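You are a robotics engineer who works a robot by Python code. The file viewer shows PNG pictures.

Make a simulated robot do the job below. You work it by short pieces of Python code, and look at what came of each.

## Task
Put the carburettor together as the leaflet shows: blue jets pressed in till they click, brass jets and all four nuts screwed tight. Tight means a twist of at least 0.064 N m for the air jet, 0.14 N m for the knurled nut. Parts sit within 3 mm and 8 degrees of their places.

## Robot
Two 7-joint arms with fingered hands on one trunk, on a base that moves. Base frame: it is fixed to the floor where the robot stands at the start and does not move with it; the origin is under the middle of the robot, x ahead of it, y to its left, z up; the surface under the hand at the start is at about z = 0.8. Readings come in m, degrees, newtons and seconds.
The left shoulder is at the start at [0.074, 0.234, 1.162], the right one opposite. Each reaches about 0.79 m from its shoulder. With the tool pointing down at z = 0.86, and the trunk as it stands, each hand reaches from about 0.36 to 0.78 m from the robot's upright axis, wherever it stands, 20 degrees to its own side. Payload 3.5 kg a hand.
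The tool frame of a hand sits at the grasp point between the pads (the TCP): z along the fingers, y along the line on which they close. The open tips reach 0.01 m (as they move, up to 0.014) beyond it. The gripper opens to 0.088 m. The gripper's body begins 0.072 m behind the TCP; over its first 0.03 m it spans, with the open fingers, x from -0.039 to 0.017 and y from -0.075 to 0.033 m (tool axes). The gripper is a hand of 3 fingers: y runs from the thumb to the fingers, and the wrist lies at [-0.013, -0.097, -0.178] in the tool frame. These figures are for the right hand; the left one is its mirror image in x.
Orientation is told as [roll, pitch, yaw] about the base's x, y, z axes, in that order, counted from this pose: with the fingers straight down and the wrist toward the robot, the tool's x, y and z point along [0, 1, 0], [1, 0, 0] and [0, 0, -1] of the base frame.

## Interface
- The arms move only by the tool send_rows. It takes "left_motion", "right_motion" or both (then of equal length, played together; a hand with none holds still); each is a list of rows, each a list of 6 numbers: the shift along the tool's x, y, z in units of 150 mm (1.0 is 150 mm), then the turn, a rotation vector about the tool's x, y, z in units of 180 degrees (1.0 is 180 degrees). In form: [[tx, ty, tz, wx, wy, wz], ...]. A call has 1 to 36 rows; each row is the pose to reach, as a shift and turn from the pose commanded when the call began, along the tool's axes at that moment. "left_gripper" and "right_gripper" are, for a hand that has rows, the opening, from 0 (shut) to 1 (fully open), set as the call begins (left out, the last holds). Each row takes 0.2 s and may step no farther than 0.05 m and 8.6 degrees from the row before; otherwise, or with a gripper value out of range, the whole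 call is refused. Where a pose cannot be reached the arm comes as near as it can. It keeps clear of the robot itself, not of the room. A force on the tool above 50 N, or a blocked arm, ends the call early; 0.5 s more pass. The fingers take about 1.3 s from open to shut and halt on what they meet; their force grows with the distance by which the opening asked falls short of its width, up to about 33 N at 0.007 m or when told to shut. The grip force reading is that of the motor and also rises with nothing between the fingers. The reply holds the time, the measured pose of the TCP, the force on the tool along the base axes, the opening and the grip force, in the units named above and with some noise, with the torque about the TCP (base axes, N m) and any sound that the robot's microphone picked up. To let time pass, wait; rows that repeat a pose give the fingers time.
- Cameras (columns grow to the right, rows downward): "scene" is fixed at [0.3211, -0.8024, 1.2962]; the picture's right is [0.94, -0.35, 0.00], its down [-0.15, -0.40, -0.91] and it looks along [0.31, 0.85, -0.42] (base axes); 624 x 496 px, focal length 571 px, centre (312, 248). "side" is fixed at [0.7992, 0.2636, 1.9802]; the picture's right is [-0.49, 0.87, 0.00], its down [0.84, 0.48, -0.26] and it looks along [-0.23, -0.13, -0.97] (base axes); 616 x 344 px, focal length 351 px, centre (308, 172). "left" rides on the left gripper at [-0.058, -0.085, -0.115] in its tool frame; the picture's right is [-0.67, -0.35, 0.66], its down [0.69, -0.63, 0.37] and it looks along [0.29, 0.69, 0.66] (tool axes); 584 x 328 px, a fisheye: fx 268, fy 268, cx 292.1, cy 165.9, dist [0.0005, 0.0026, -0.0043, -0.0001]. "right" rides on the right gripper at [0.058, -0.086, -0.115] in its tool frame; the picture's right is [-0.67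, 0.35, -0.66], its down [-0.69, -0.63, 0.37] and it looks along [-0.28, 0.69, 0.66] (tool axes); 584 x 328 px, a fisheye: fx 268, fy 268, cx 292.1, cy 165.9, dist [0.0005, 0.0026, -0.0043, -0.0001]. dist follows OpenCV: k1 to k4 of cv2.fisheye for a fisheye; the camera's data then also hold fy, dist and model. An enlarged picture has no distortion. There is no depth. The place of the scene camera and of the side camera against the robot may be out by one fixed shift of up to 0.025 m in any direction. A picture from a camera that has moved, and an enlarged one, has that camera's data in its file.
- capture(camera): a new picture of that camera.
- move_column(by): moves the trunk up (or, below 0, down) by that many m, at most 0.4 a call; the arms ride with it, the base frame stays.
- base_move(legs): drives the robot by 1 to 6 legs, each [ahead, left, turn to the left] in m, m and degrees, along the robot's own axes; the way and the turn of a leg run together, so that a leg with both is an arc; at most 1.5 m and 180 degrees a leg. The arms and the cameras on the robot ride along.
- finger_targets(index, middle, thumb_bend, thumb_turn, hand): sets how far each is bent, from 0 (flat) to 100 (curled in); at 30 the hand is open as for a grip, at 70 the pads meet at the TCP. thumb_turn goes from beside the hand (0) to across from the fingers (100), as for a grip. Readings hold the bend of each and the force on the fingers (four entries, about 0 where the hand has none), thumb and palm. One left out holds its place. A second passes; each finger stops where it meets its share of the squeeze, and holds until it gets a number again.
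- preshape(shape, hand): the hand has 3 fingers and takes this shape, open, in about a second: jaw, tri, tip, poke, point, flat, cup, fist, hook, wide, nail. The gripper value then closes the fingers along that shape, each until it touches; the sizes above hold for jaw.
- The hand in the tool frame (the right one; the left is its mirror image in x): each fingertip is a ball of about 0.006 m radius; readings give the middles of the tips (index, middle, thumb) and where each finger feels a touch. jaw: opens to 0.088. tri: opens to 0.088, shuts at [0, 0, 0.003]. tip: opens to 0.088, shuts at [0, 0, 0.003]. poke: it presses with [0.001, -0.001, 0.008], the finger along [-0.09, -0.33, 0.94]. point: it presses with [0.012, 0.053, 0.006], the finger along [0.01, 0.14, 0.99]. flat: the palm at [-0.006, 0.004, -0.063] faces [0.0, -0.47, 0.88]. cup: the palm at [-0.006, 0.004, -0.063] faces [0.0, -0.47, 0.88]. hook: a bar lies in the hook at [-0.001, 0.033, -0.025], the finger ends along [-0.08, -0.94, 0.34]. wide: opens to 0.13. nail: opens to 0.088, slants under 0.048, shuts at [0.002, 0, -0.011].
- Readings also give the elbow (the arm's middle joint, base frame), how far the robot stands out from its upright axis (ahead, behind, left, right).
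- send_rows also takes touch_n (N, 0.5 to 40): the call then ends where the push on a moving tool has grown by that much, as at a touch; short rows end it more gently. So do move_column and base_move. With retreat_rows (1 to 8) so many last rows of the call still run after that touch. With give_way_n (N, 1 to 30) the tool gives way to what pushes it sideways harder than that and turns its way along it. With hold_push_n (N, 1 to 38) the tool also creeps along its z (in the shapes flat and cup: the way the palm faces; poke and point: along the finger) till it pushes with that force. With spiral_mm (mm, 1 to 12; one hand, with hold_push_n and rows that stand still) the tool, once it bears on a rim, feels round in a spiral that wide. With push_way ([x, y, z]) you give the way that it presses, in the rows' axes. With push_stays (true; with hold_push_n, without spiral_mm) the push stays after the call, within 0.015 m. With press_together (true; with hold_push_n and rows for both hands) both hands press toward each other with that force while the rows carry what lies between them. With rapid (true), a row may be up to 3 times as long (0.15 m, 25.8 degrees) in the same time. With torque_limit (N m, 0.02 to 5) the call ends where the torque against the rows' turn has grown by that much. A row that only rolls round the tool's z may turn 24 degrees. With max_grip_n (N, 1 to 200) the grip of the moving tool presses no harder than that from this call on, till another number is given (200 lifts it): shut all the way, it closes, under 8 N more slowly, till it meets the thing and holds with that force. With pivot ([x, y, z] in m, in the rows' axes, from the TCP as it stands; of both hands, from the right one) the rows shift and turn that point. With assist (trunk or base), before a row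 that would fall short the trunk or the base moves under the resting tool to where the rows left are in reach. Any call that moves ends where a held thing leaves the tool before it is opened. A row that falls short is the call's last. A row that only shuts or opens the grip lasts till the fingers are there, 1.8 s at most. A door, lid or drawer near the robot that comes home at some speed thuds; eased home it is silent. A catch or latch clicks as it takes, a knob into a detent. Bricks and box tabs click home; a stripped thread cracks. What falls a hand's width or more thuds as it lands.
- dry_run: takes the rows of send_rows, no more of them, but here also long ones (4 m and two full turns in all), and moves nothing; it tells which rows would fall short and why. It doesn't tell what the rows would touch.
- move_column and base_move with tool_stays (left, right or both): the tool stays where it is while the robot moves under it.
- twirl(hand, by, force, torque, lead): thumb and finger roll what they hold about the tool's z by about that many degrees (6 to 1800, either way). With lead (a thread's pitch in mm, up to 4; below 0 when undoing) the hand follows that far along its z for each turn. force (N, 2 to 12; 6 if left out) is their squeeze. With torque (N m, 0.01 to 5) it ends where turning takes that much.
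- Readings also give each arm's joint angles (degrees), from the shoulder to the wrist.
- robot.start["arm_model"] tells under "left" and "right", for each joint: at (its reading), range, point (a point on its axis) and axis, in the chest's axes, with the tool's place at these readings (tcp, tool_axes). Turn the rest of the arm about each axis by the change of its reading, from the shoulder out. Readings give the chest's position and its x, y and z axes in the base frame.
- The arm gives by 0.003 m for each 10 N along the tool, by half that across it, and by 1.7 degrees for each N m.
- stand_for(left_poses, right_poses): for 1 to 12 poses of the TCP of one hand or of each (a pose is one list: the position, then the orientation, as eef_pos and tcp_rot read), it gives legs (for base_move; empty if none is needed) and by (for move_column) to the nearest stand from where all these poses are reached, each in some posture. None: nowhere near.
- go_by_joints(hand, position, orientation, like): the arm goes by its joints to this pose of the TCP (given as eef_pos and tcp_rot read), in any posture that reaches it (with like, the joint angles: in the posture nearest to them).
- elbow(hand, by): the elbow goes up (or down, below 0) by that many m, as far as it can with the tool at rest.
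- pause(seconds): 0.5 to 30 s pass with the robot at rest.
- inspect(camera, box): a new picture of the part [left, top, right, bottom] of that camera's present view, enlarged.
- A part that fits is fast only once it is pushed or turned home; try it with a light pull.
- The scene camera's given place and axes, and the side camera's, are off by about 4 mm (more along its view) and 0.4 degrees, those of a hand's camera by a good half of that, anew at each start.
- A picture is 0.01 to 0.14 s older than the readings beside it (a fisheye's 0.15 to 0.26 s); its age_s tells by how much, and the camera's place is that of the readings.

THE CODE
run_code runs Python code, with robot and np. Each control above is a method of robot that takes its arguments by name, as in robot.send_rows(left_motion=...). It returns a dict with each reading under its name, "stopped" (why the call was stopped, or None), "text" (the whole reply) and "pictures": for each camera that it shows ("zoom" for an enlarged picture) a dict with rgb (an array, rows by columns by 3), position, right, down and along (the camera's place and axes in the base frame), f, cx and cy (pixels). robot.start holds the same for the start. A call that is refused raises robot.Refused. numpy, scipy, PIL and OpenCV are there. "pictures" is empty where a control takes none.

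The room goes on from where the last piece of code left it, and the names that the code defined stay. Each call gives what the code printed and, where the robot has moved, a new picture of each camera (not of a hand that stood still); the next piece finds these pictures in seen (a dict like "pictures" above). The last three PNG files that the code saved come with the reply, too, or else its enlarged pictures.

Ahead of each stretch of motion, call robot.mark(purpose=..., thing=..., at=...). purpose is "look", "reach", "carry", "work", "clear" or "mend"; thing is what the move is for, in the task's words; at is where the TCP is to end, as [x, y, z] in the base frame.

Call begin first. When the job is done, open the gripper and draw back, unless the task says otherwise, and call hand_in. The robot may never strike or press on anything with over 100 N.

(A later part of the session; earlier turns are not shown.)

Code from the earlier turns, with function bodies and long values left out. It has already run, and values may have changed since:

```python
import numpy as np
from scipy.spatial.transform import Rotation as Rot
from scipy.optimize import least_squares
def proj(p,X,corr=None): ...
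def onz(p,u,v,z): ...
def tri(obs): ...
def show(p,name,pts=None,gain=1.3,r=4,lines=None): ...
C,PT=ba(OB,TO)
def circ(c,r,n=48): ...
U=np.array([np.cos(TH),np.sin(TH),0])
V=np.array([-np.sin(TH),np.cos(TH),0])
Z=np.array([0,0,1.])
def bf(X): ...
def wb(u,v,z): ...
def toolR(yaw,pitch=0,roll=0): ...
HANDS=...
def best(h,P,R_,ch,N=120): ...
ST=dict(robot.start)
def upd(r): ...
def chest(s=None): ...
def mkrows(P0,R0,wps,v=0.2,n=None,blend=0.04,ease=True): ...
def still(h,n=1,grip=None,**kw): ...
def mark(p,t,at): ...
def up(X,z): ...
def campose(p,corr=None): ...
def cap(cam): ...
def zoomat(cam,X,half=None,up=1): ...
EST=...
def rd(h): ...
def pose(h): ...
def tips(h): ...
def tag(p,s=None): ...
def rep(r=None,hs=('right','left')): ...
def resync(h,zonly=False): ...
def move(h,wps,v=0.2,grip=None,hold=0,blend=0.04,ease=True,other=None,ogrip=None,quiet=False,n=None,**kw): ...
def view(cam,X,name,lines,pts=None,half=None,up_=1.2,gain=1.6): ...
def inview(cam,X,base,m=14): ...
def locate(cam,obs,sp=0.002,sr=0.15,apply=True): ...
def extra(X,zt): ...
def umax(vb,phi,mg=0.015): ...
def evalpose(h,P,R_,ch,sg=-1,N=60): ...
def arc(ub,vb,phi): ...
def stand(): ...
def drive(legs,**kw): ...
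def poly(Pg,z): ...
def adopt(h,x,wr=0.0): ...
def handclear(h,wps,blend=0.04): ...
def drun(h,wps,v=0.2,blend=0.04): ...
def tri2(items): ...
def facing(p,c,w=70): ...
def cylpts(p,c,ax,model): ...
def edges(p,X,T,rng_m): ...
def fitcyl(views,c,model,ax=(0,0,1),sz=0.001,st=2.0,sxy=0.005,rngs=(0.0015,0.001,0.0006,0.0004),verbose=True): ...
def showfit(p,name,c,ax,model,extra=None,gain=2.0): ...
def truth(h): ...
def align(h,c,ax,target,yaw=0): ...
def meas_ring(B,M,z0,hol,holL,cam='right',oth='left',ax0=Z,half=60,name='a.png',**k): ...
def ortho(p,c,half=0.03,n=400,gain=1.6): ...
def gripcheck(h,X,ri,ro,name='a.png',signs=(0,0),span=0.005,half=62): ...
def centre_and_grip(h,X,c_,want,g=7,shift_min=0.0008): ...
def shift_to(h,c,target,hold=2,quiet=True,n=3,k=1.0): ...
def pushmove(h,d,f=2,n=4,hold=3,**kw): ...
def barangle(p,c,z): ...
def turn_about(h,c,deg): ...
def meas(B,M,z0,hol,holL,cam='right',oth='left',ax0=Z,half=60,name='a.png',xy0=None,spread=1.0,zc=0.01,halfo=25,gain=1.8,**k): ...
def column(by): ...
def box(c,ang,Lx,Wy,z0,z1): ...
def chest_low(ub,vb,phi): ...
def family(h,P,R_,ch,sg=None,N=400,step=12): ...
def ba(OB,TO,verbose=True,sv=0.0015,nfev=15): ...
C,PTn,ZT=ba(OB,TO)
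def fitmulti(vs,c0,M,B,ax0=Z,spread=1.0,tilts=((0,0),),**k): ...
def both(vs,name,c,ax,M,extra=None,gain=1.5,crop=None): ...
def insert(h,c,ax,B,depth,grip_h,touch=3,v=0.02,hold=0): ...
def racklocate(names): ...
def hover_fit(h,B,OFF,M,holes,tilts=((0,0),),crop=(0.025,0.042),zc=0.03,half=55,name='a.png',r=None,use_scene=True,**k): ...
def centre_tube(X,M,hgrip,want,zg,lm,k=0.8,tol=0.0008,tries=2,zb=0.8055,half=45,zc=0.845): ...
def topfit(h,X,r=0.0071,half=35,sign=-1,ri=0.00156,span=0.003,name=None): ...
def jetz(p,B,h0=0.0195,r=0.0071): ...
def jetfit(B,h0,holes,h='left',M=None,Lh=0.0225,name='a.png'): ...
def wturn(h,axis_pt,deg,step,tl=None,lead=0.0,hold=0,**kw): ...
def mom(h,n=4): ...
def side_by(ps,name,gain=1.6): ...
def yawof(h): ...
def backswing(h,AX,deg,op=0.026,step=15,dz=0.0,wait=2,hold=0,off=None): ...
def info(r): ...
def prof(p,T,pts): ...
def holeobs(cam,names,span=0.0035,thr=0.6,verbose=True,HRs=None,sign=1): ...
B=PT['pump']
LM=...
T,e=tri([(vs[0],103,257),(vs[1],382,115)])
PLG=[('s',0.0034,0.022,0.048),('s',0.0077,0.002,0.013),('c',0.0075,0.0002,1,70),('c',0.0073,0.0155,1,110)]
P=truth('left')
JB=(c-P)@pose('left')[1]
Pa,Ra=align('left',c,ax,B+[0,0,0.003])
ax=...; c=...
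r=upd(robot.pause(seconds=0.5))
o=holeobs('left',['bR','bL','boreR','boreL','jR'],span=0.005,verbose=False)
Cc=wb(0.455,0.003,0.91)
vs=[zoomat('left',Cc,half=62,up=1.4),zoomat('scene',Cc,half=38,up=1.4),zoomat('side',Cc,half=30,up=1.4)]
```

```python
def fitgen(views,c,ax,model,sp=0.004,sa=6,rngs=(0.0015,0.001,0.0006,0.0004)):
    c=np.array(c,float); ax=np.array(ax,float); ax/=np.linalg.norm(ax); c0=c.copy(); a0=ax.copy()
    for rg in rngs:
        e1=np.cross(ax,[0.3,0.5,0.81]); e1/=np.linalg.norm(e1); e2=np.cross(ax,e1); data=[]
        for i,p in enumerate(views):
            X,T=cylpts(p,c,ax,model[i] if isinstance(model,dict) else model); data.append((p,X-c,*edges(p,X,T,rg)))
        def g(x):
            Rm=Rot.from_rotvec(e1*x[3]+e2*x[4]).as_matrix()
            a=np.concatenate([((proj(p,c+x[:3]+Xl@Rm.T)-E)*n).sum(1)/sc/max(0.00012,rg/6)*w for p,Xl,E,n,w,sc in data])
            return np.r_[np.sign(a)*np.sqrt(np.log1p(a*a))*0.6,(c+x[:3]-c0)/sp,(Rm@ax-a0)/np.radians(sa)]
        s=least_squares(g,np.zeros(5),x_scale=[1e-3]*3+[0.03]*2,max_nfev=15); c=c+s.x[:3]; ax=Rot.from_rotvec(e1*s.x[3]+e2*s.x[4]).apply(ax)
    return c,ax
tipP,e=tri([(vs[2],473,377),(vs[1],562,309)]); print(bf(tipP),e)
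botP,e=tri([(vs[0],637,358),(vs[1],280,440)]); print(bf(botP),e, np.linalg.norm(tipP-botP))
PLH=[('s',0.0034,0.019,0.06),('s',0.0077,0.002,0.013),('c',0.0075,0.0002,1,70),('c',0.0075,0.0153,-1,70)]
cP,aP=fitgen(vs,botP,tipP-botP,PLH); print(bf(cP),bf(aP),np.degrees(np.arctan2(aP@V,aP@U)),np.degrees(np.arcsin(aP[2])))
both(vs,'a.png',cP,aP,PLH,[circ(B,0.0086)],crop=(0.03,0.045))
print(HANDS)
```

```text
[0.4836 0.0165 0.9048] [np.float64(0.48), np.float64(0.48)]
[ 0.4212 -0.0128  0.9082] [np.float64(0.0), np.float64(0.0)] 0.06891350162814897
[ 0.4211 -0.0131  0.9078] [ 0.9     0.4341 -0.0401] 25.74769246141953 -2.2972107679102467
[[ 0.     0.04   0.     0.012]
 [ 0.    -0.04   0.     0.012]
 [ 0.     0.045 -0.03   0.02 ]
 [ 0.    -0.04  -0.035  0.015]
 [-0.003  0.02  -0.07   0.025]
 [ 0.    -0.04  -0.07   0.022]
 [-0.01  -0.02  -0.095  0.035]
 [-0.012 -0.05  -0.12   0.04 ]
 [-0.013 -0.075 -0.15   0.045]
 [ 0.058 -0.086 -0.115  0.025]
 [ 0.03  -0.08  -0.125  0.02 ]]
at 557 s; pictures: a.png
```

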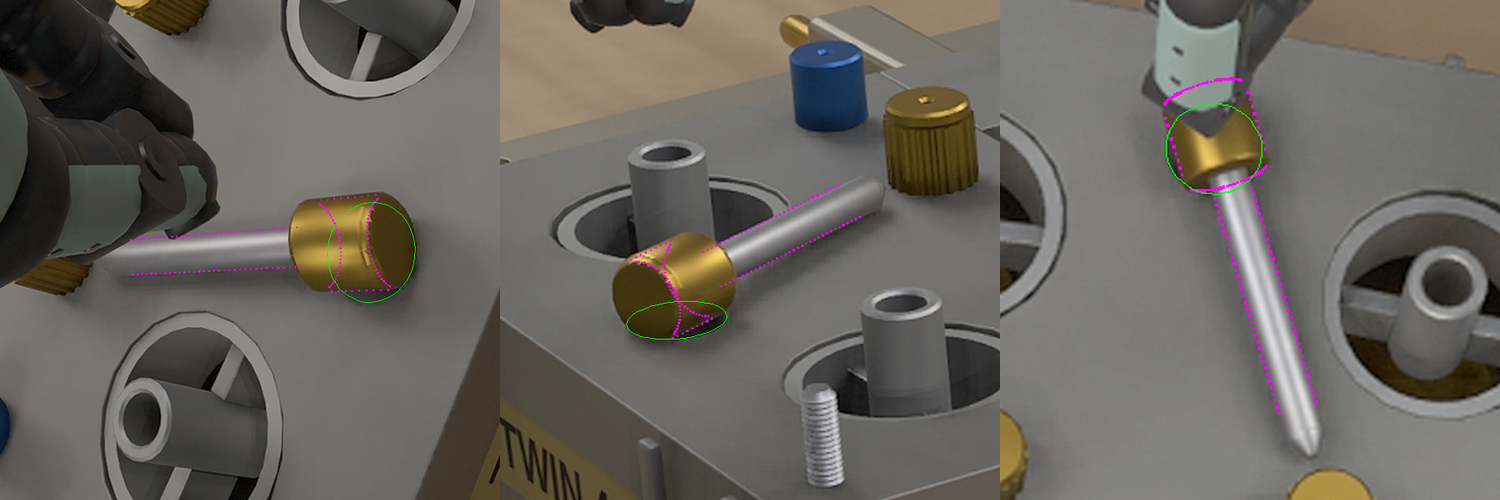

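```python
ch=chest(); yawP=np.degrees(np.arctan2(aP@V,aP@U))-90
Xg=cP+aP*0.0108; Xg[2]=ZT+0.0069
for tilt in (35,42,50):
    Rg=toolR(yawP,0,-tilt); G=Xg-Rg@np.array([0,-0.001,0.003])
    print('pick',tilt,best('left',G,Rg,ch))
    for yw in (-40,-64,-90):
        Rp=toolR(yw,0,92.3-tilt); Gp=B+[0,0,0.0108]-Rp@np.array([0,-0.001,0.003])
        print('    place',yw,best('left',Gp,Rp,ch))
print(ST['left_joint angles'])
```

```text
pick 35  | [ 115.   19. -127.   73.   15.   42.  110.] lf 0.206 (0.206..0.206) tb 0.111 mg 20 elz 1.23 | [ 67.  16. -45.  73. 112. -81.  22.] lf 0.206 (0.206..0.206) tb 0.111 mg 39 elz 1.01
    place -40  | [ 67.  -7. -69.  86. 115. 137. 145.] lf 0.211 (0.211..0.211) tb 0.098 mg 16 elz 0.98 | [  96.   -2.  -91.   86.   74. -131.   97.] lf 0.211 (0.211..0.211) tb 0.098 mg 21 elz 1.11
    place -64  | [ 55.   2. -65. 103. 130. 108. 143.] lf 0.224 (0.224..0.224) tb 0.077 mg 25 elz 0.94 | [  81.   10.  -84.  104.   42. -112.   63.] lf 0.224 (0.223..0.224) tb 0.098 mg 33 elz 1.05
    place -90  | [ 31.  -1. -44. 112. 157.  77. 107.] lf 0.240 (0.240..0.240) tb 0.009 mg 7 elz 0.87 | [ 82.  25. -87. 114.  25. -74.  39.] lf 0.240 (0.240..0.240) tb 0.098 mg 30 elz 1.08
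pick 42  | [ 84.  25. -78.  69. -63.  57. 150.] lf 0.197 (0.197..0.197) tb 0.109 mg 22 elz 1.09 | [ 71.  19. -54.  68. 126. -74.  15.] lf 0.197 (0.196..0.197) tb 0.109 mg 38 elz 1.03
    place -40  | [ 64.  -7. -64.  89. 118. 134. 147.] lf 0.211 (0.211..0.211) tb 0.109 mg 16 elz 0.97 | [  84.   -0.  -79.   89.   64. -134.   88.] lf 0.211 (0.211..0.211) tb 0.109 mg 23 elz 1.06
    place -64  | [ 54.   2. -60. 104. 136. 107. 142.] lf 0.224 (0.224..0.224) tb 0.074 mg 25 elz 0.94 | [ 122.    6. -113.  105.   59.  -82.   94.] lf 0.224 (0.223..0.224) tb 0.109 mg 29 elz 1.24
    place -90  | [ 30.  -7. -38. 111. 158.  85.  99.] lf 0.240 (0.240..0.240) tb 0.011 mg 6 elz 0.87 | [ 84.  26. -86. 113.  33. -70.  38.] lf 0.240 (0.240..0.240) tb 0.109 mg 31 elz 1.09
pick 50  | [ 70.  17. -52.  62. -91.  79. 149.] lf 0.185 (0.185..0.185) tb 0.106 mg 23 elz 1.02 | [ 68.  16. -49.  62. 132. -81.  15.] lf 0.185 (0.185..0.185) tb 0.106 mg 32 elz 1.01
    place -40  | [ 125.    0. -111.   92. -146.   87. -129.] lf 0.211 (0.211..0.211) tb 0.113 mg 18 elz 1.25 | [ 107.    5.  -96.   92.   78. -108.   98.] lf 0.211 (0.211..0.211) tb 0.113 mg 28 elz 1.17
    place -64  | [ 50.  -1. -52. 104. 140. 107. 137.] lf 0.224 (0.224..0.224) tb 0.062 mg 22 elz 0.92 | [  73.   12.  -71.  105.   46. -105.   53.] lf 0.224 (0.223..0.224) tb 0.113 mg 35 elz 1.02
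    place -90  | [ 31. -13. -32. 109. 157.  95.  91.] lf 0.240 (0.240..0.240) tb 0.018 mg 7 elz 0.88 | [ 87.  27. -85. 111.  43. -64.  35.] lf 0.240 (0.240..0.240) tb 0.113 mg 33 elz 1.11
[107.5, 26.4, -87.8, 104.3, 77.4, -75.3, 103.3]
at 557 s; pictures: none, as the robot has not moved
```

```python
def bodyclear(h,P,R_,sph=None):
    Hs=(HANDS if sph is None else np.array(sph,float)).copy()
    if h=='left': Hs[:,0]*=-1
    X=P+Hs[:,:3]@R_.T; out=[]
    obs=[(PT['airR'],0.009,0.016),(PT['airL'],0.009,0.016),(PT['blueR'],0.007,0.014),(PT['blueL'],0.007,0.014),(PT['boreR'],0.0075,0.013),(PT['boreL'],0.0075,0.013)]+[(up(PT[n],ZT),0.003,0.017) for n in('sNL','sNR','sFR','sFL')]
    for x,r in zip(X,Hs[:,3]):
        d=[np.hypot(max(np.linalg.norm((x-o)[:2])-ro,0),max(x[2]-ZT-ho,0))-r for o,ro,ho in obs]; b=bf(x)
        d.append(np.linalg.norm([max(0.405-b[0],b[0]-0.5535,0),max(-0.099-b[1],b[1]-0.08,0),max(x[2]-ZT,0)])-r); out.append(min(d))
    return (np.array(out)*1000).round(0)
Rg=toolR(yawP,0,-42); G=Xg-Rg@np.array([0,-0.001,0.003])
print(bodyclear('left',G,Rg))
Rp=toolR(yawP,0,50.3); print(bodyclear('left',B+[0,0,0.007]-Rp@np.array([0,-0.001,0.003]),Rp))
P=truth('left'); EST['left']=(P,pose('left')[1])
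H=G+[0,0,0.018]; wps=[(H+[0,0,0.02],Rg,0.01),(H,Rg)]
drun('left',wps)
mark('mend','plunger',G)
r=move('left',wps,v=0.15,grip=0.03,hold=2)
o=holeobs('left',['bR','bL','boreR','boreL','jR','jL'],span=0.006,verbose=False); print(list(o)); x=locate('left',o,sr=0.1)
P=truth('left'); print(bf(P-G)*1000)
pz=zoomat('left',Xg,half=55,up=1.3); showfit(pz,'a.png',cP,aP,PLH,gain=1.5)
```

```text
[-10.  -3.   3.   8.  22.  27.  23.  37.  60.  92.  92.]
[-11.  -3.   3.  22.  32.  47.  55.  82. 112. 109. 114.]
11 rows: every row is in reach
leaflet clearance 0.205 at [ 0.433 -0.008  0.929] part 6 wrist-shoulder 0.409 0.514
  > left_mean force: [0.05, 0.37, -0.03]
  > right_touch: [[-0.0003, 0.0121, 0.0023], -, [0.0001, -0.0161, 0.0042]]
  > stops so far: 1
L t=560.6 est [ 0.4331 -0.0085  0.9286] rd-est [-0.   1.3 -0.2] [-0.2 -0.1  0. ] F [-0.3, -0.6, -0.1] M [0.0, -0.02, 0.02] open 0.0294 gf 0.1 ff [0.1, 0.1, 0.0, 0.0, 0.1, 0.0] q [ 78  24 -64  71 135 -66  13] elz 1.06
['boreL', 'jL']
  locate left dpos(bench) [ 0.27 -0.33  1.71] drot [-0.15 -0.07 -0.15] res mm 0.19
[ 0.2723 -0.327  19.7067]
at 561 s; pictures: scene, left, side, a.png
```

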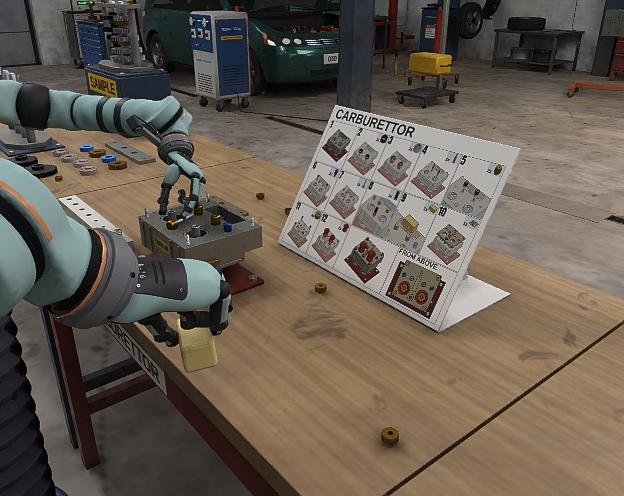

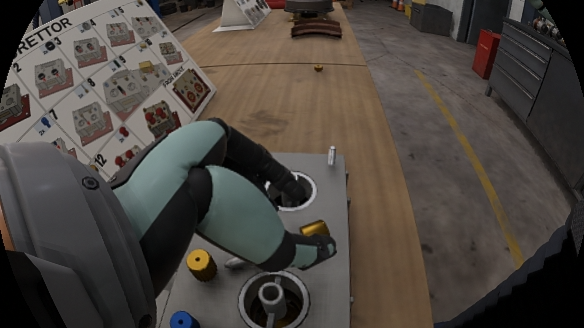

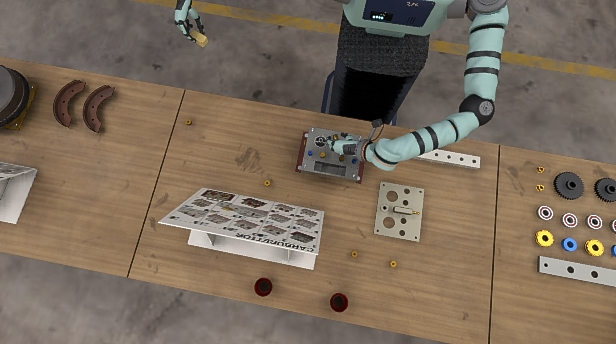

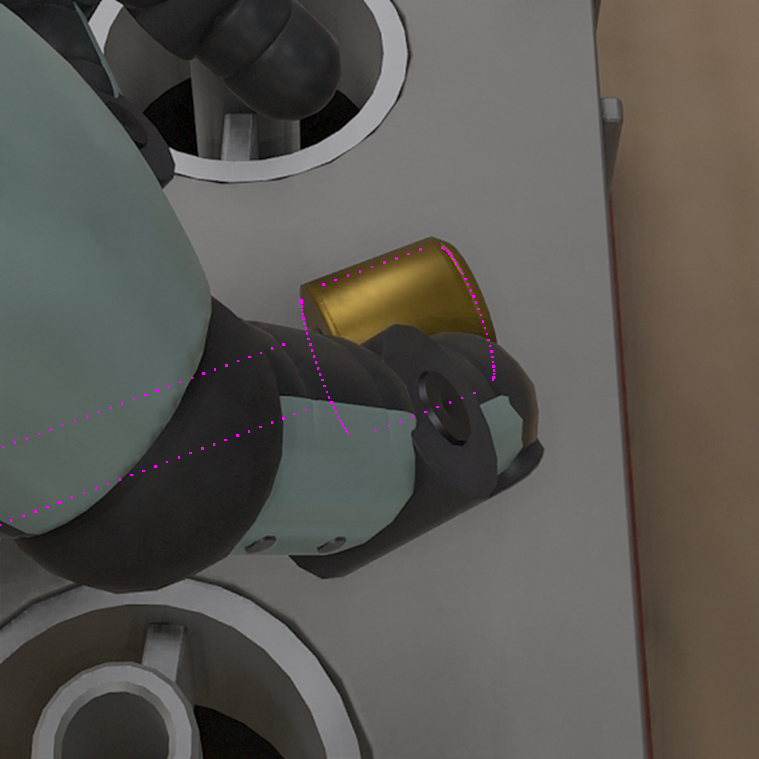

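```python
P=truth('left'); EST['left']=(P,Rg)
r=move('left',[(up(G,G[2]+0.006),Rg,0.002),(G+[0,0,0.0003],Rg)],v=0.02,touch_n=2,hold=2); info(r)
o=holeobs('left',['bL','boreR','boreL','jR','jL'],span=0.004,verbose=True); x=locate('left',o,sr=0.1)
P=truth('left'); print(bf(P-G)*1000, (Xg-P)@Rg*1000, ST['left_fingertips'])
TP=P+np.array(ST['left_fingertips'])[[0,2]]@Rg.T
def ball(p,Xc,r=0.006):
    t=campose(p)[1]; d=(Xc-t)/np.linalg.norm(Xc-t); e1=np.cross(d,Z); e1/=np.linalg.norm(e1); e2=np.cross(d,e1); A=np.linspace(0,2*np.pi,37); return Xc+r*(np.cos(A)[:,None]*e1+np.sin(A)[:,None]*e2)
pz=zoomat('left',Xg,half=50,up=1.3); showfit(pz,'a.png',cP,aP,PLH,extra=[ball(pz,t) for t in TP],gain=1.5)
ps=zoomat('scene',Xg,half=28,up=1.3); showfit(ps,'b.png',cP,aP,PLH,extra=[ball(ps,t) for t in TP],gain=1.5)
pd=zoomat('side',Xg,half=20,up=1.3); showfit(pd,'c.png',cP,aP,PLH,extra=[ball(pd,t) for t in TP],gain=1.5)
```

```text
STOPPED: stopped in row 9 (left hand): the force on the tool changed by as much as was asked; the commanded pose now lies on the row's line, as far along as the tool got
  > left_mean force: [1.01, -0.03, 1.99]
  > right_touch: [[0.0002, 0.0119, 0.0024], -, [-0.0001, -0.016, 0.0037]]
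  > stops so far: 1
  > stopped in row 9 (left hand): the force on the tool changed by as much as was asked; the commanded pose now lies on the row's line, as far along as the tool got
L t=562.9 est [ 0.4331 -0.0085  0.9097] rd-est [0.3 0.7 0. ] [-0.2 -0.1 -0.1] F [0.6, 0.5, 1.0] M [0.01, -0.02, -0.01] open 0.0296 gf 0.1 ff [0.0, 0.0, 0.0, 0.0, 0.2, 0.1] q [ 76  23 -64  70 134 -66  11] elz 1.05
{'stopped': "stopped in row 9 (left hand): the force on the tool changed by as much as was asked; the commanded pose now lies on the row's line, as far along as the tool got", 'time': 562.9, 'stopped in row 9 (left hand)': "the force on the tool changed by as much as was asked; the commanded pose now lies on the row's line, as far along as the tool got"}
    boreR score 0.43 d [-0.2   2.69] res 0.19
    boreL score 0.65 d [-0.51  0.68] res 0.15
    bL score 1.92 d [-1.32  0.43] res 0.01
    jR score 0.86 d [3.62 2.24] res 0.13
    jL score 1.03 d [-1.54  1.06] res 0.12
  locate left dpos(bench) [ 0.28 -0.03  1.95] drot [-0.01  0.01  0.  ] res mm 0.17
[ 0.2755 -0.0347  1.0216] [ 0.5104 -1.1509  3.9152] [[0.0, 0.0206, 0.0032], [0.0071, -0.0033, -0.0394], [0.0006, -0.0218, 0.0032]]
at 563 s; pictures: scene, left, side, a.png, b.png, c.png
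```

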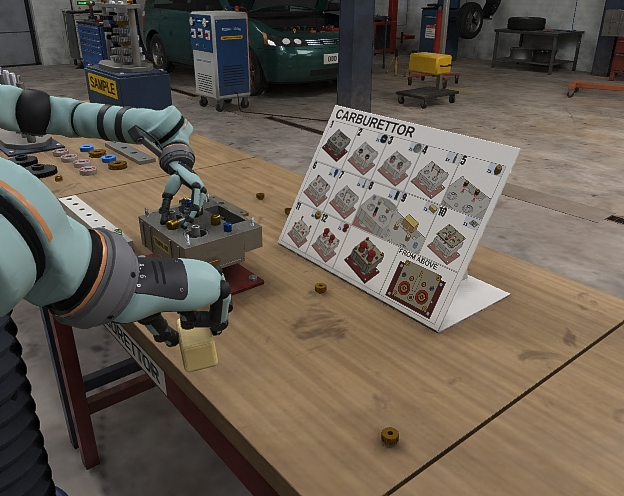

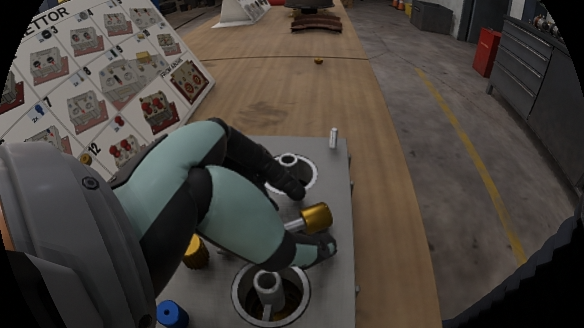

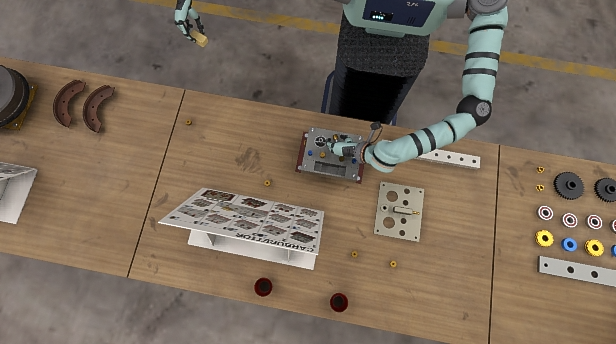

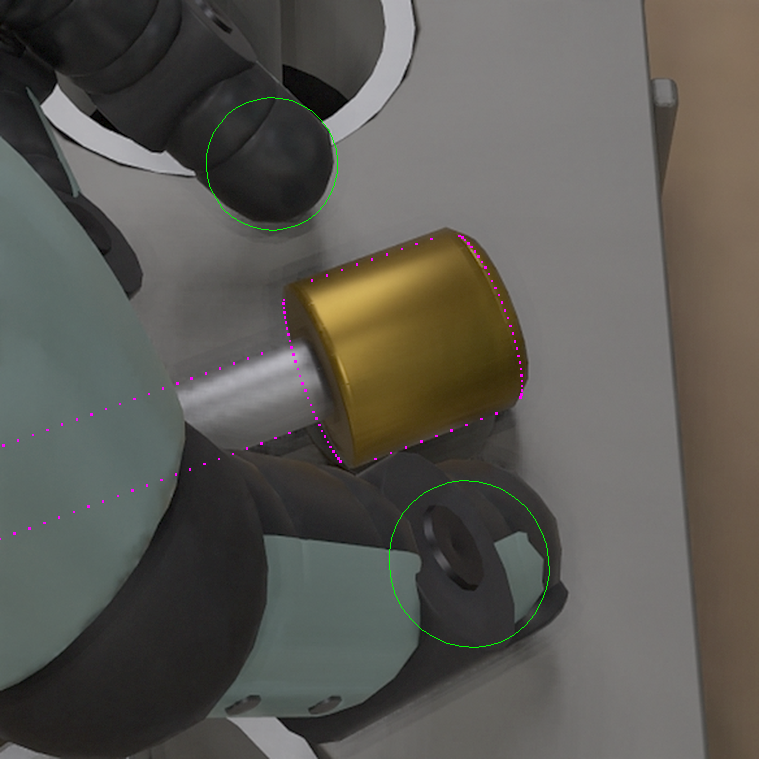

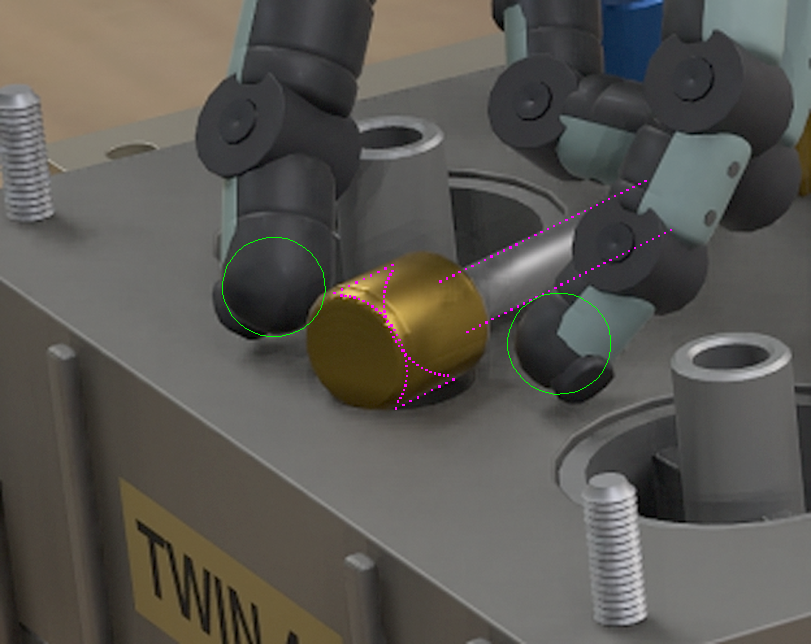

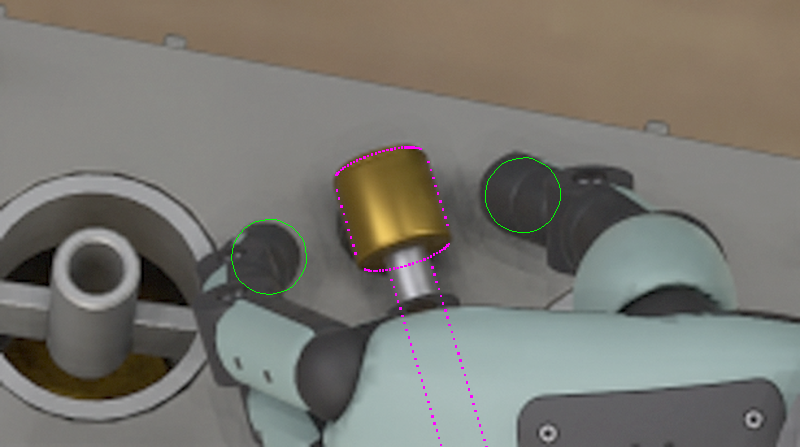

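```python
EST['left']=(truth('left'),Rg)
r=still('left',7,grip=0,max_grip_n=10); print(ST['left_fingertips'])
o=holeobs('left',['bL','boreR','boreL','jL'],span=0.003,verbose=False); print(list(o)); x=locate('left',o,sr=0.1)
P=truth('left'); TP=P+np.array(ST['left_fingertips'])[[0,2]]@Rg.T
vs=[zoomat('left',Xg,half=50,up=1.3),zoomat('scene',Xg,half=28,up=1.3),zoomat('side',Xg,half=20,up=1.3)]
for p,n in zip(vs,'abc'): showfit(p,n+'.png',cP,aP,PLH,extra=[ball(p,t) for t in TP],gain=1.5)
```

```text
> left_mean force: [-0.16, -0.1, 0.31]
  > left_touch: [[-0.0003, 0.0077, 0.0034], -, [0.0003, -0.0083, 0.0027]]
  > right_touch: [[-0.0002, 0.0113, 0.0029], -, [0.0005, -0.0158, 0.0029]]
  > stops so far: 1
L t=565.0 est [ 0.4333 -0.0085  0.9117] rd-est [-0.2  0.8 -2.1] [-0.2 -0.1 -0.1] F [-0.2, 0.3, 0.1] M [-0.01, -0.03, 0.0] open 0.0123 gf 4.6 ff [4.1, 0.1, 0.0, 0.1, 4.3, 0.0] q [ 76  23 -64  70 134 -66  11] elz 1.05
[[0.0, 0.0111, 0.0022], [0.0073, -0.003, -0.0465], [-0.0006, -0.013, 0.002]]
['boreL', 'bL']
  locate left dpos(bench) [-0.24  0.    0.4 ] drot [-0.11 -0.05 -0.07] res mm 0.12
at 565 s; pictures: scene, left, side, a.png, b.png, c.png
```

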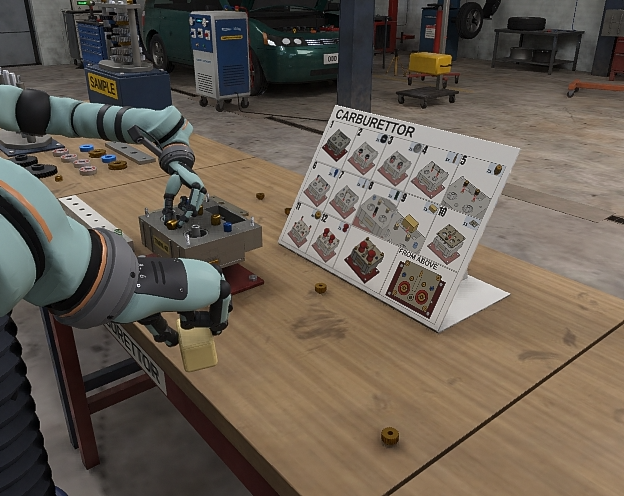

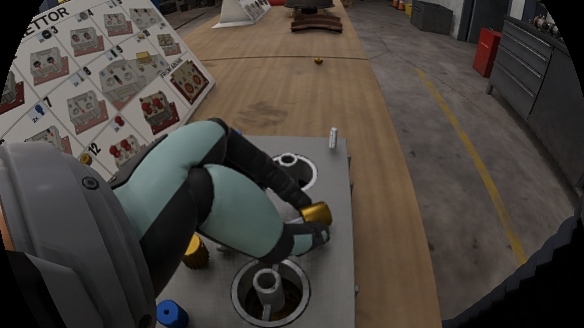

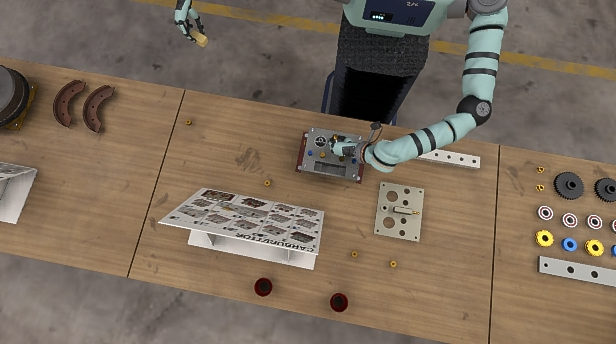

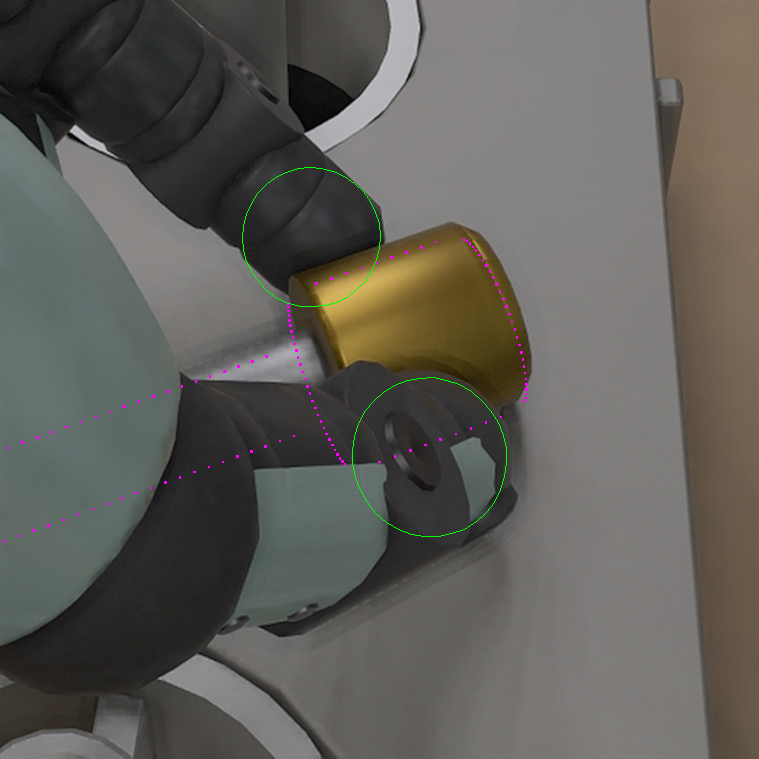

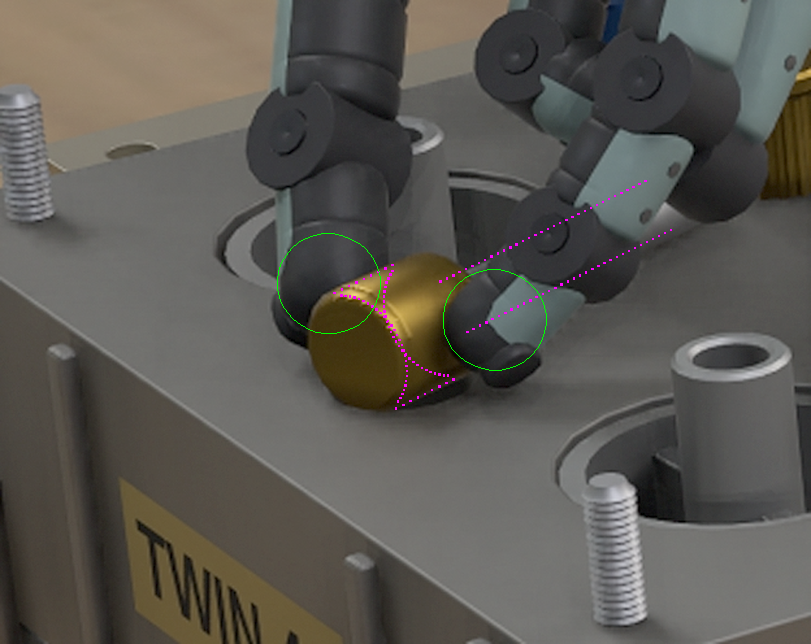

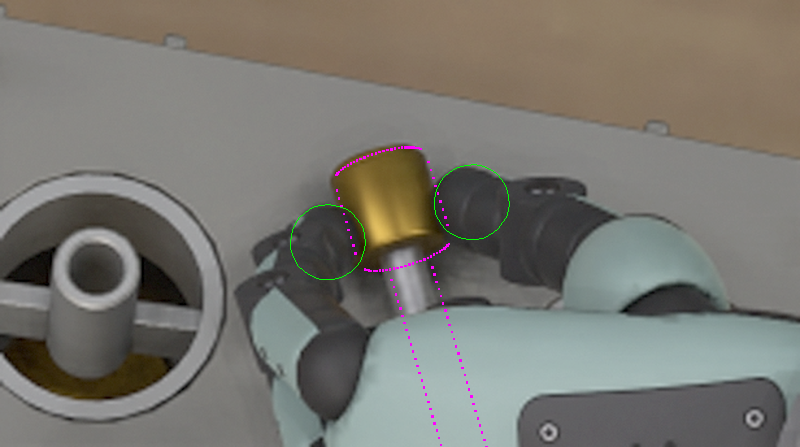

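```python
P=truth('left'); EST['left']=(P,Rg)
h0=zoomat('left',Xg,half=40,up=1.1)
r=move('left',[(P+[0,0,0.006],Rg)],n=4,hold=3); print(ST['left_fingertips'])
uv=proj(cap('left'),Xg+[0,0,0.006])
h1=zoomat('left',Xg+[0,0,0.006],half=40,up=1.1); side_by([h0,h1],'a.png',1.5)
ps=zoomat('scene',Xg+aP*0.02,half=32,up=1.3); showfit(ps,'b.png',cP+[0,0,0.006],aP,PLH,gain=1.5)
```

```text
> left_mean force: [0.42, -0.06, -0.51]
  > left_touch: [[0.0001, 0.0069, 0.0033], -, [-0.0004, -0.0077, 0.0029]]
  > right_touch: [[0.001, 0.0123, 0.0037], -, [-0.0002, -0.0161, 0.0033]]
  > stops so far: 1
L t=566.5 est [ 0.4331 -0.0085  0.9181] rd-est [ 0.9  0.6 -1.7] [-0.2 -0.1 -0.1] F [0.6, 0.2, -0.9] M [0.01, 0.0, -0.04] open 0.0123 gf 4.7 ff [4.1, 0.0, 0.0, 0.0, 4.1, 0.0] q [ 76  23 -64  70 134 -66  11] elz 1.05
[[0.0, 0.0111, 0.0022], [0.0073, -0.003, -0.0465], [-0.0006, -0.013, 0.002]]
at 567 s; pictures: scene, left, side, a.png, b.png
```

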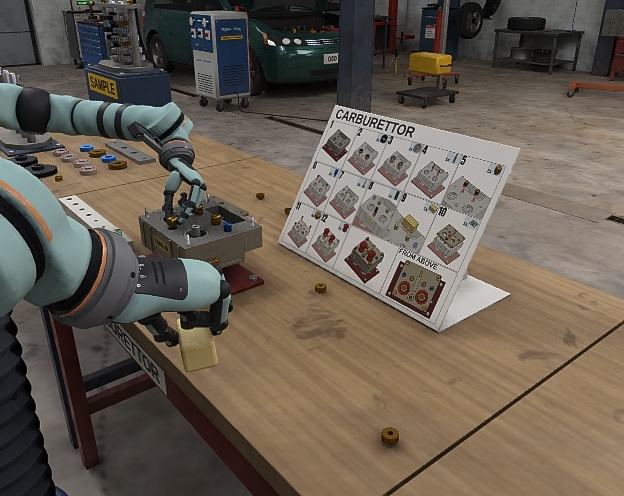

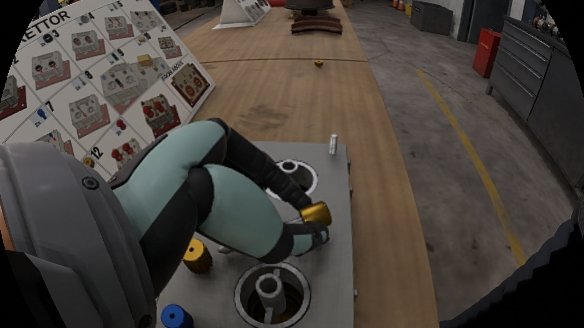

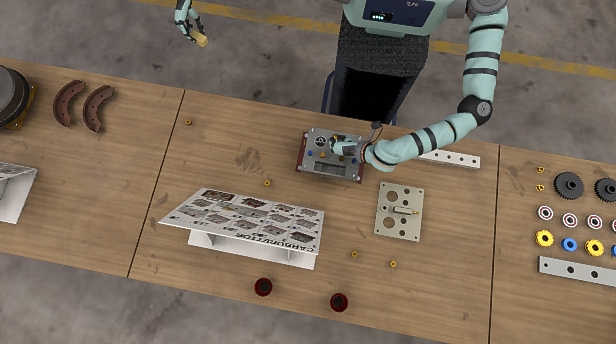

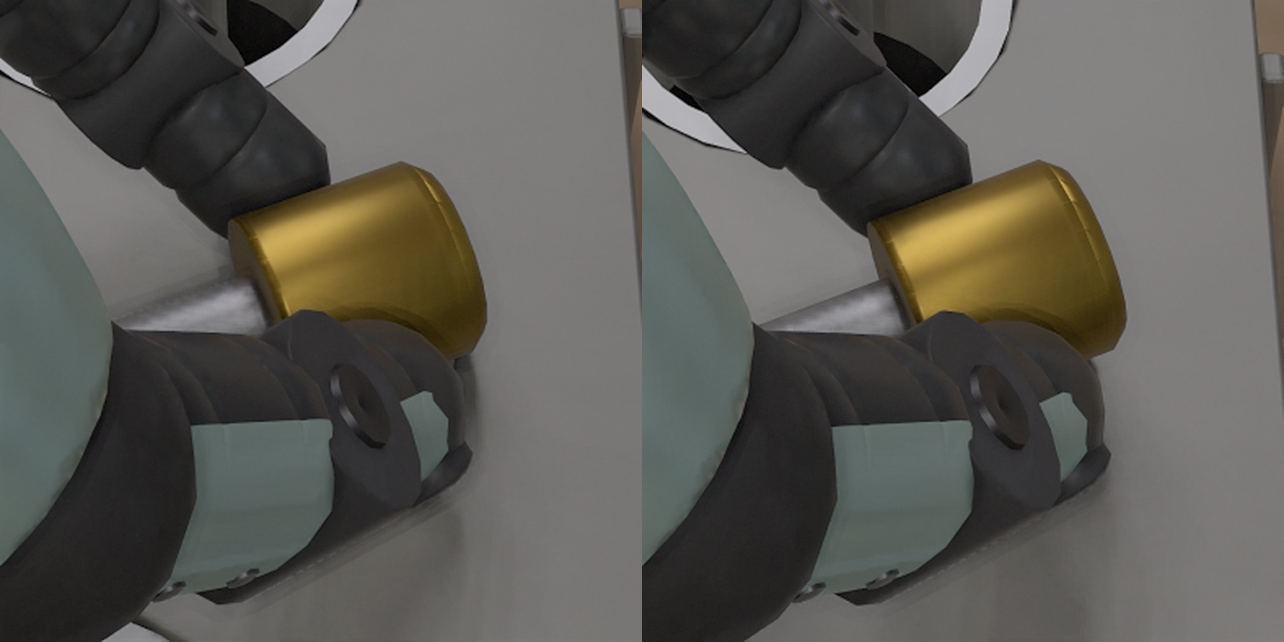

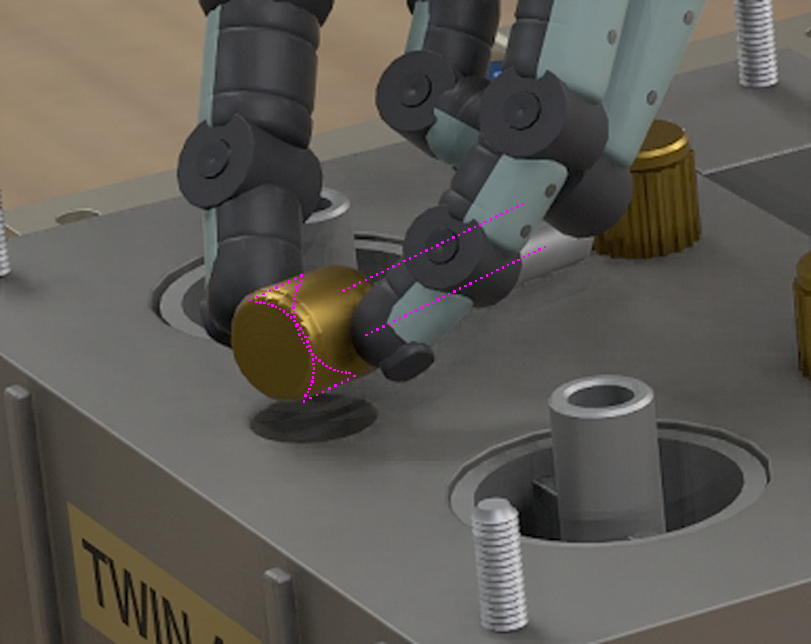

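```python
o=holeobs('left',['bL','boreR','boreL','jL'],span=0.003,verbose=False); print(list(o)); x=locate('left',o,sr=0.1)
Xt=cP+aP*0.066
vs=[zoomat('left',Xt,half=36,up=1.3),zoomat('scene',Xt,half=20,up=1.3)]
for p,n in zip(vs,'ab'): show(p,n+'.png',pts=[tipP,tipP+[0,0,0.006]],gain=1.6,r=8)
```

```text
['boreL', 'jL']
  locate left dpos(bench) [ 0.54 -0.18  0.11] drot [-0.11 -0.06 -0.11] res mm 0.15
at 567 s; pictures: a.png, b.png
```

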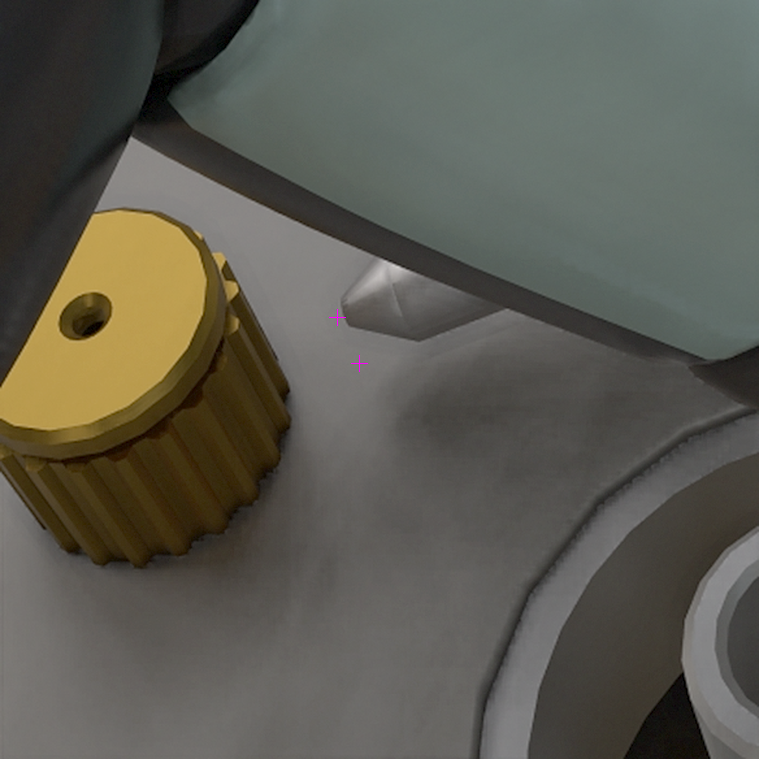

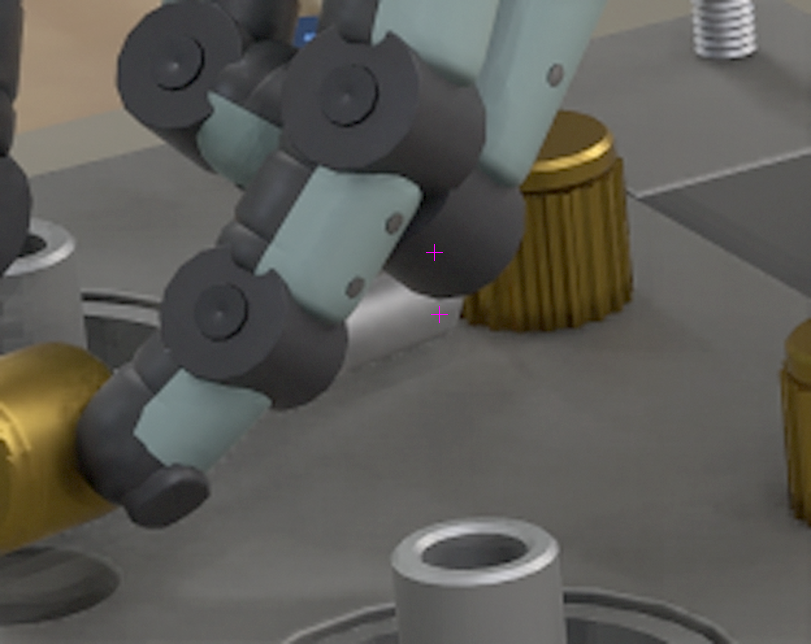

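```python
lines=[]
for hh in (0.0034,0.0054,0.0074,0.0094):
    Tq=onz(vs[0],343,309,ZT+hh); c0=cP+[0,0,0.006]+aP*0.0108; a=(Tq-c0)/np.linalg.norm(Tq-c0)
    X,_=cylpts(vs[1],c0,a,[('s',0.0034,0.03,np.linalg.norm(Tq-c0)-0.0055)]); uv=proj(vs[1],X); n=len(uv)//2
    lo=uv[:n] if uv[:n,1].mean()>uv[n:,1].mean() else uv[n:]
    print(hh,bf(Tq),round(np.linalg.norm(Tq-c0)*1000,1),'slope',np.degrees(np.arcsin(a[2])).round(1),'yaw',np.degrees(np.arctan2(a@V,a@U)).round(1),'lower edge end',lo[-1].round(0),'at u=380',np.interp(380,lo[:,0],lo[:,1]).round(0))
pd=zoomat('side',cP+aP*0.035,half=20,up=1.3); show(pd,'c.png',gain=1.5)
```

```text
0.0034 [0.4858 0.0128 0.9049] 59.6 slope -8.2 yaw 21.1 lower edge end [453. 367.] at u=380 388.0
0.0054 [0.485  0.0139 0.9069] 58.9 slope -6.3 yaw 22.4 lower edge end [440. 347.] at u=380 367.0
0.0074 [0.4842 0.0149 0.9089] 58.4 slope -4.4 yaw 23.6 lower edge end [427. 326.] at u=380 346.0
0.0094 [0.4833 0.0159 0.9109] 57.9 slope -2.5 yaw 24.9 lower edge end [415. 306.] at u=380 322.0
at 567 s; pictures: c.png
```

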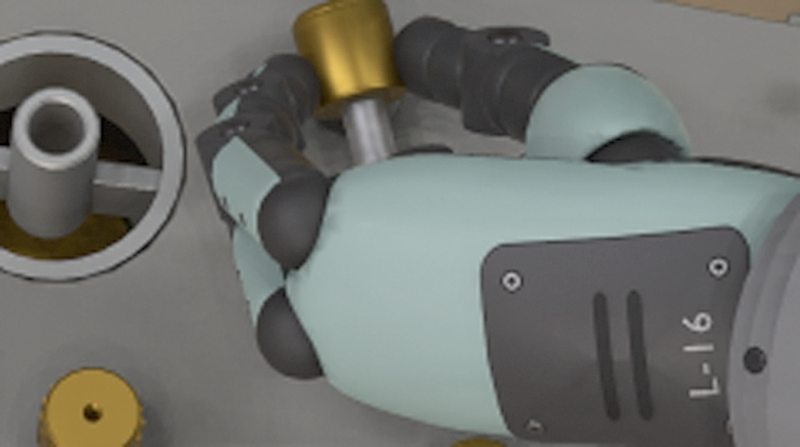

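```python
Tq=onz(vs[0],343,309,ZT+0.0061); cg=cP+[0,0,0.006]+aP*0.0108+wb(0,-0.0005,0); a=(Tq-cg)/np.linalg.norm(Tq-cg); cb=cg-a*0.0108
P=truth('left'); EST['left']=(P,Rg)
k=np.cross(a,Z); k/=np.linalg.norm(k); ang=np.degrees(np.arccos(a[2]))+1.5; print(ang)
cg1=B+[0,0,0.0108+0.006]
wps=[]
for s,dz in ((0.2,0.0045),(0.4,0.005),(0.6,0.004),(0.8,0.002),(1.0,0)):
    Q=Rot.from_rotvec(k*np.radians(ang*s)); cs=cg+(cg1-cg)*s+[0,0,dz]
    wps.append((cs+Q.apply(P-cg),Q.as_matrix()@Rg,0.001))
    print(bodyclear('left',wps[-1][0],wps[-1][1])[2:])
JB=(cb-P)@Rg; JA=a@Rg
drun('left',wps); print(len(mkrows(P,Rg,wps,0.25)))
```

```text
97.13952260535618
[ 19.  29.  52.  52.  59.  77. 101. 111. 112.]
[ 22.  39.  60.  62.  71.  87. 109. 117. 118.]
[ 21.  41.  59.  67.  80.  92. 114. 121. 123.]
[ 18.  35.  53.  62.  73.  96. 119. 118. 124.]
[ 10.  29.  42.  54.  63.  88. 118. 111. 118.]
17 rows: every row is in reach
leaflet clearance 0.2 at [ 0.434 -0.009  0.918] part 6 wrist-shoulder 0.391 0.516
14
at 567 s; pictures: scene, side
```

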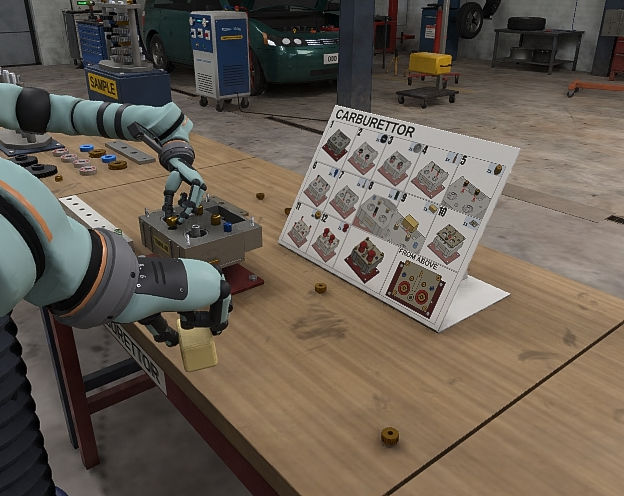

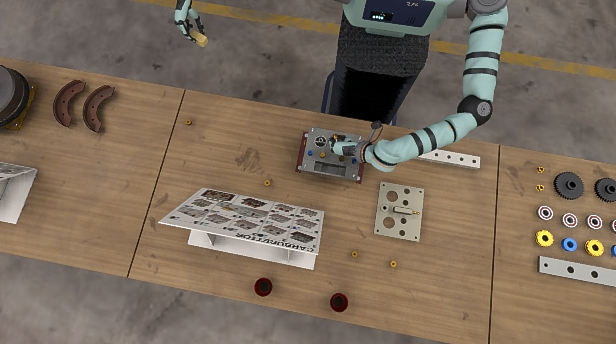

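```python
mark('mend','plunger',wps[-1][0])
r=move('left',wps,v=0.23,hold=2); print(ST['left_fingertips'])
R_=pose('left')[1]; bt=pose('left')[0]+R_@JB
vs=[zoomat('left',B+[0,0,0.02],half=60,up=1.3),zoomat('scene',B+[0,0,0.035],half=40,up=1.3),zoomat('side',B+[0,0,0.03],half=22,up=1.3)]
for p,n in zip(vs,'abc'): showfit(p,n+'.png',bt,R_@JA,PLG,extra=[circ(B,0.0086)],gain=1.5)
```

```text
> left_mean force: [-0.26, -0.07, -0.34]
  > left_touch: [[0.0001, 0.0067, 0.0033], -, [0.0007, -0.008, 0.0026]]
  > right_touch: [[-0.0002, 0.0121, 0.0032], -, [0.0001, -0.0161, 0.0032]]
  > stops so far: 1
L t=570.4 est [ 0.424  -0.0124  0.9204] rd-est [-0.5 -0.1 -1.4] [-0.2  0.  -0.3] F [0.0, 0.5, -0.7] M [0.01, -0.03, -0.01] open 0.0129 gf 3.6 ff [4.0, 0.1, 0.0, 0.0, 4.2, 0.1] q [  97   13  -96  108   47 -103   78] elz 1.14
[[-0.0008, 0.0109, 0.0026], [0.0068, -0.0022, -0.0473], [-0.0015, -0.0127, 0.0015]]
at 570 s; pictures: scene, left, side, a.png, b.png, c.png
```

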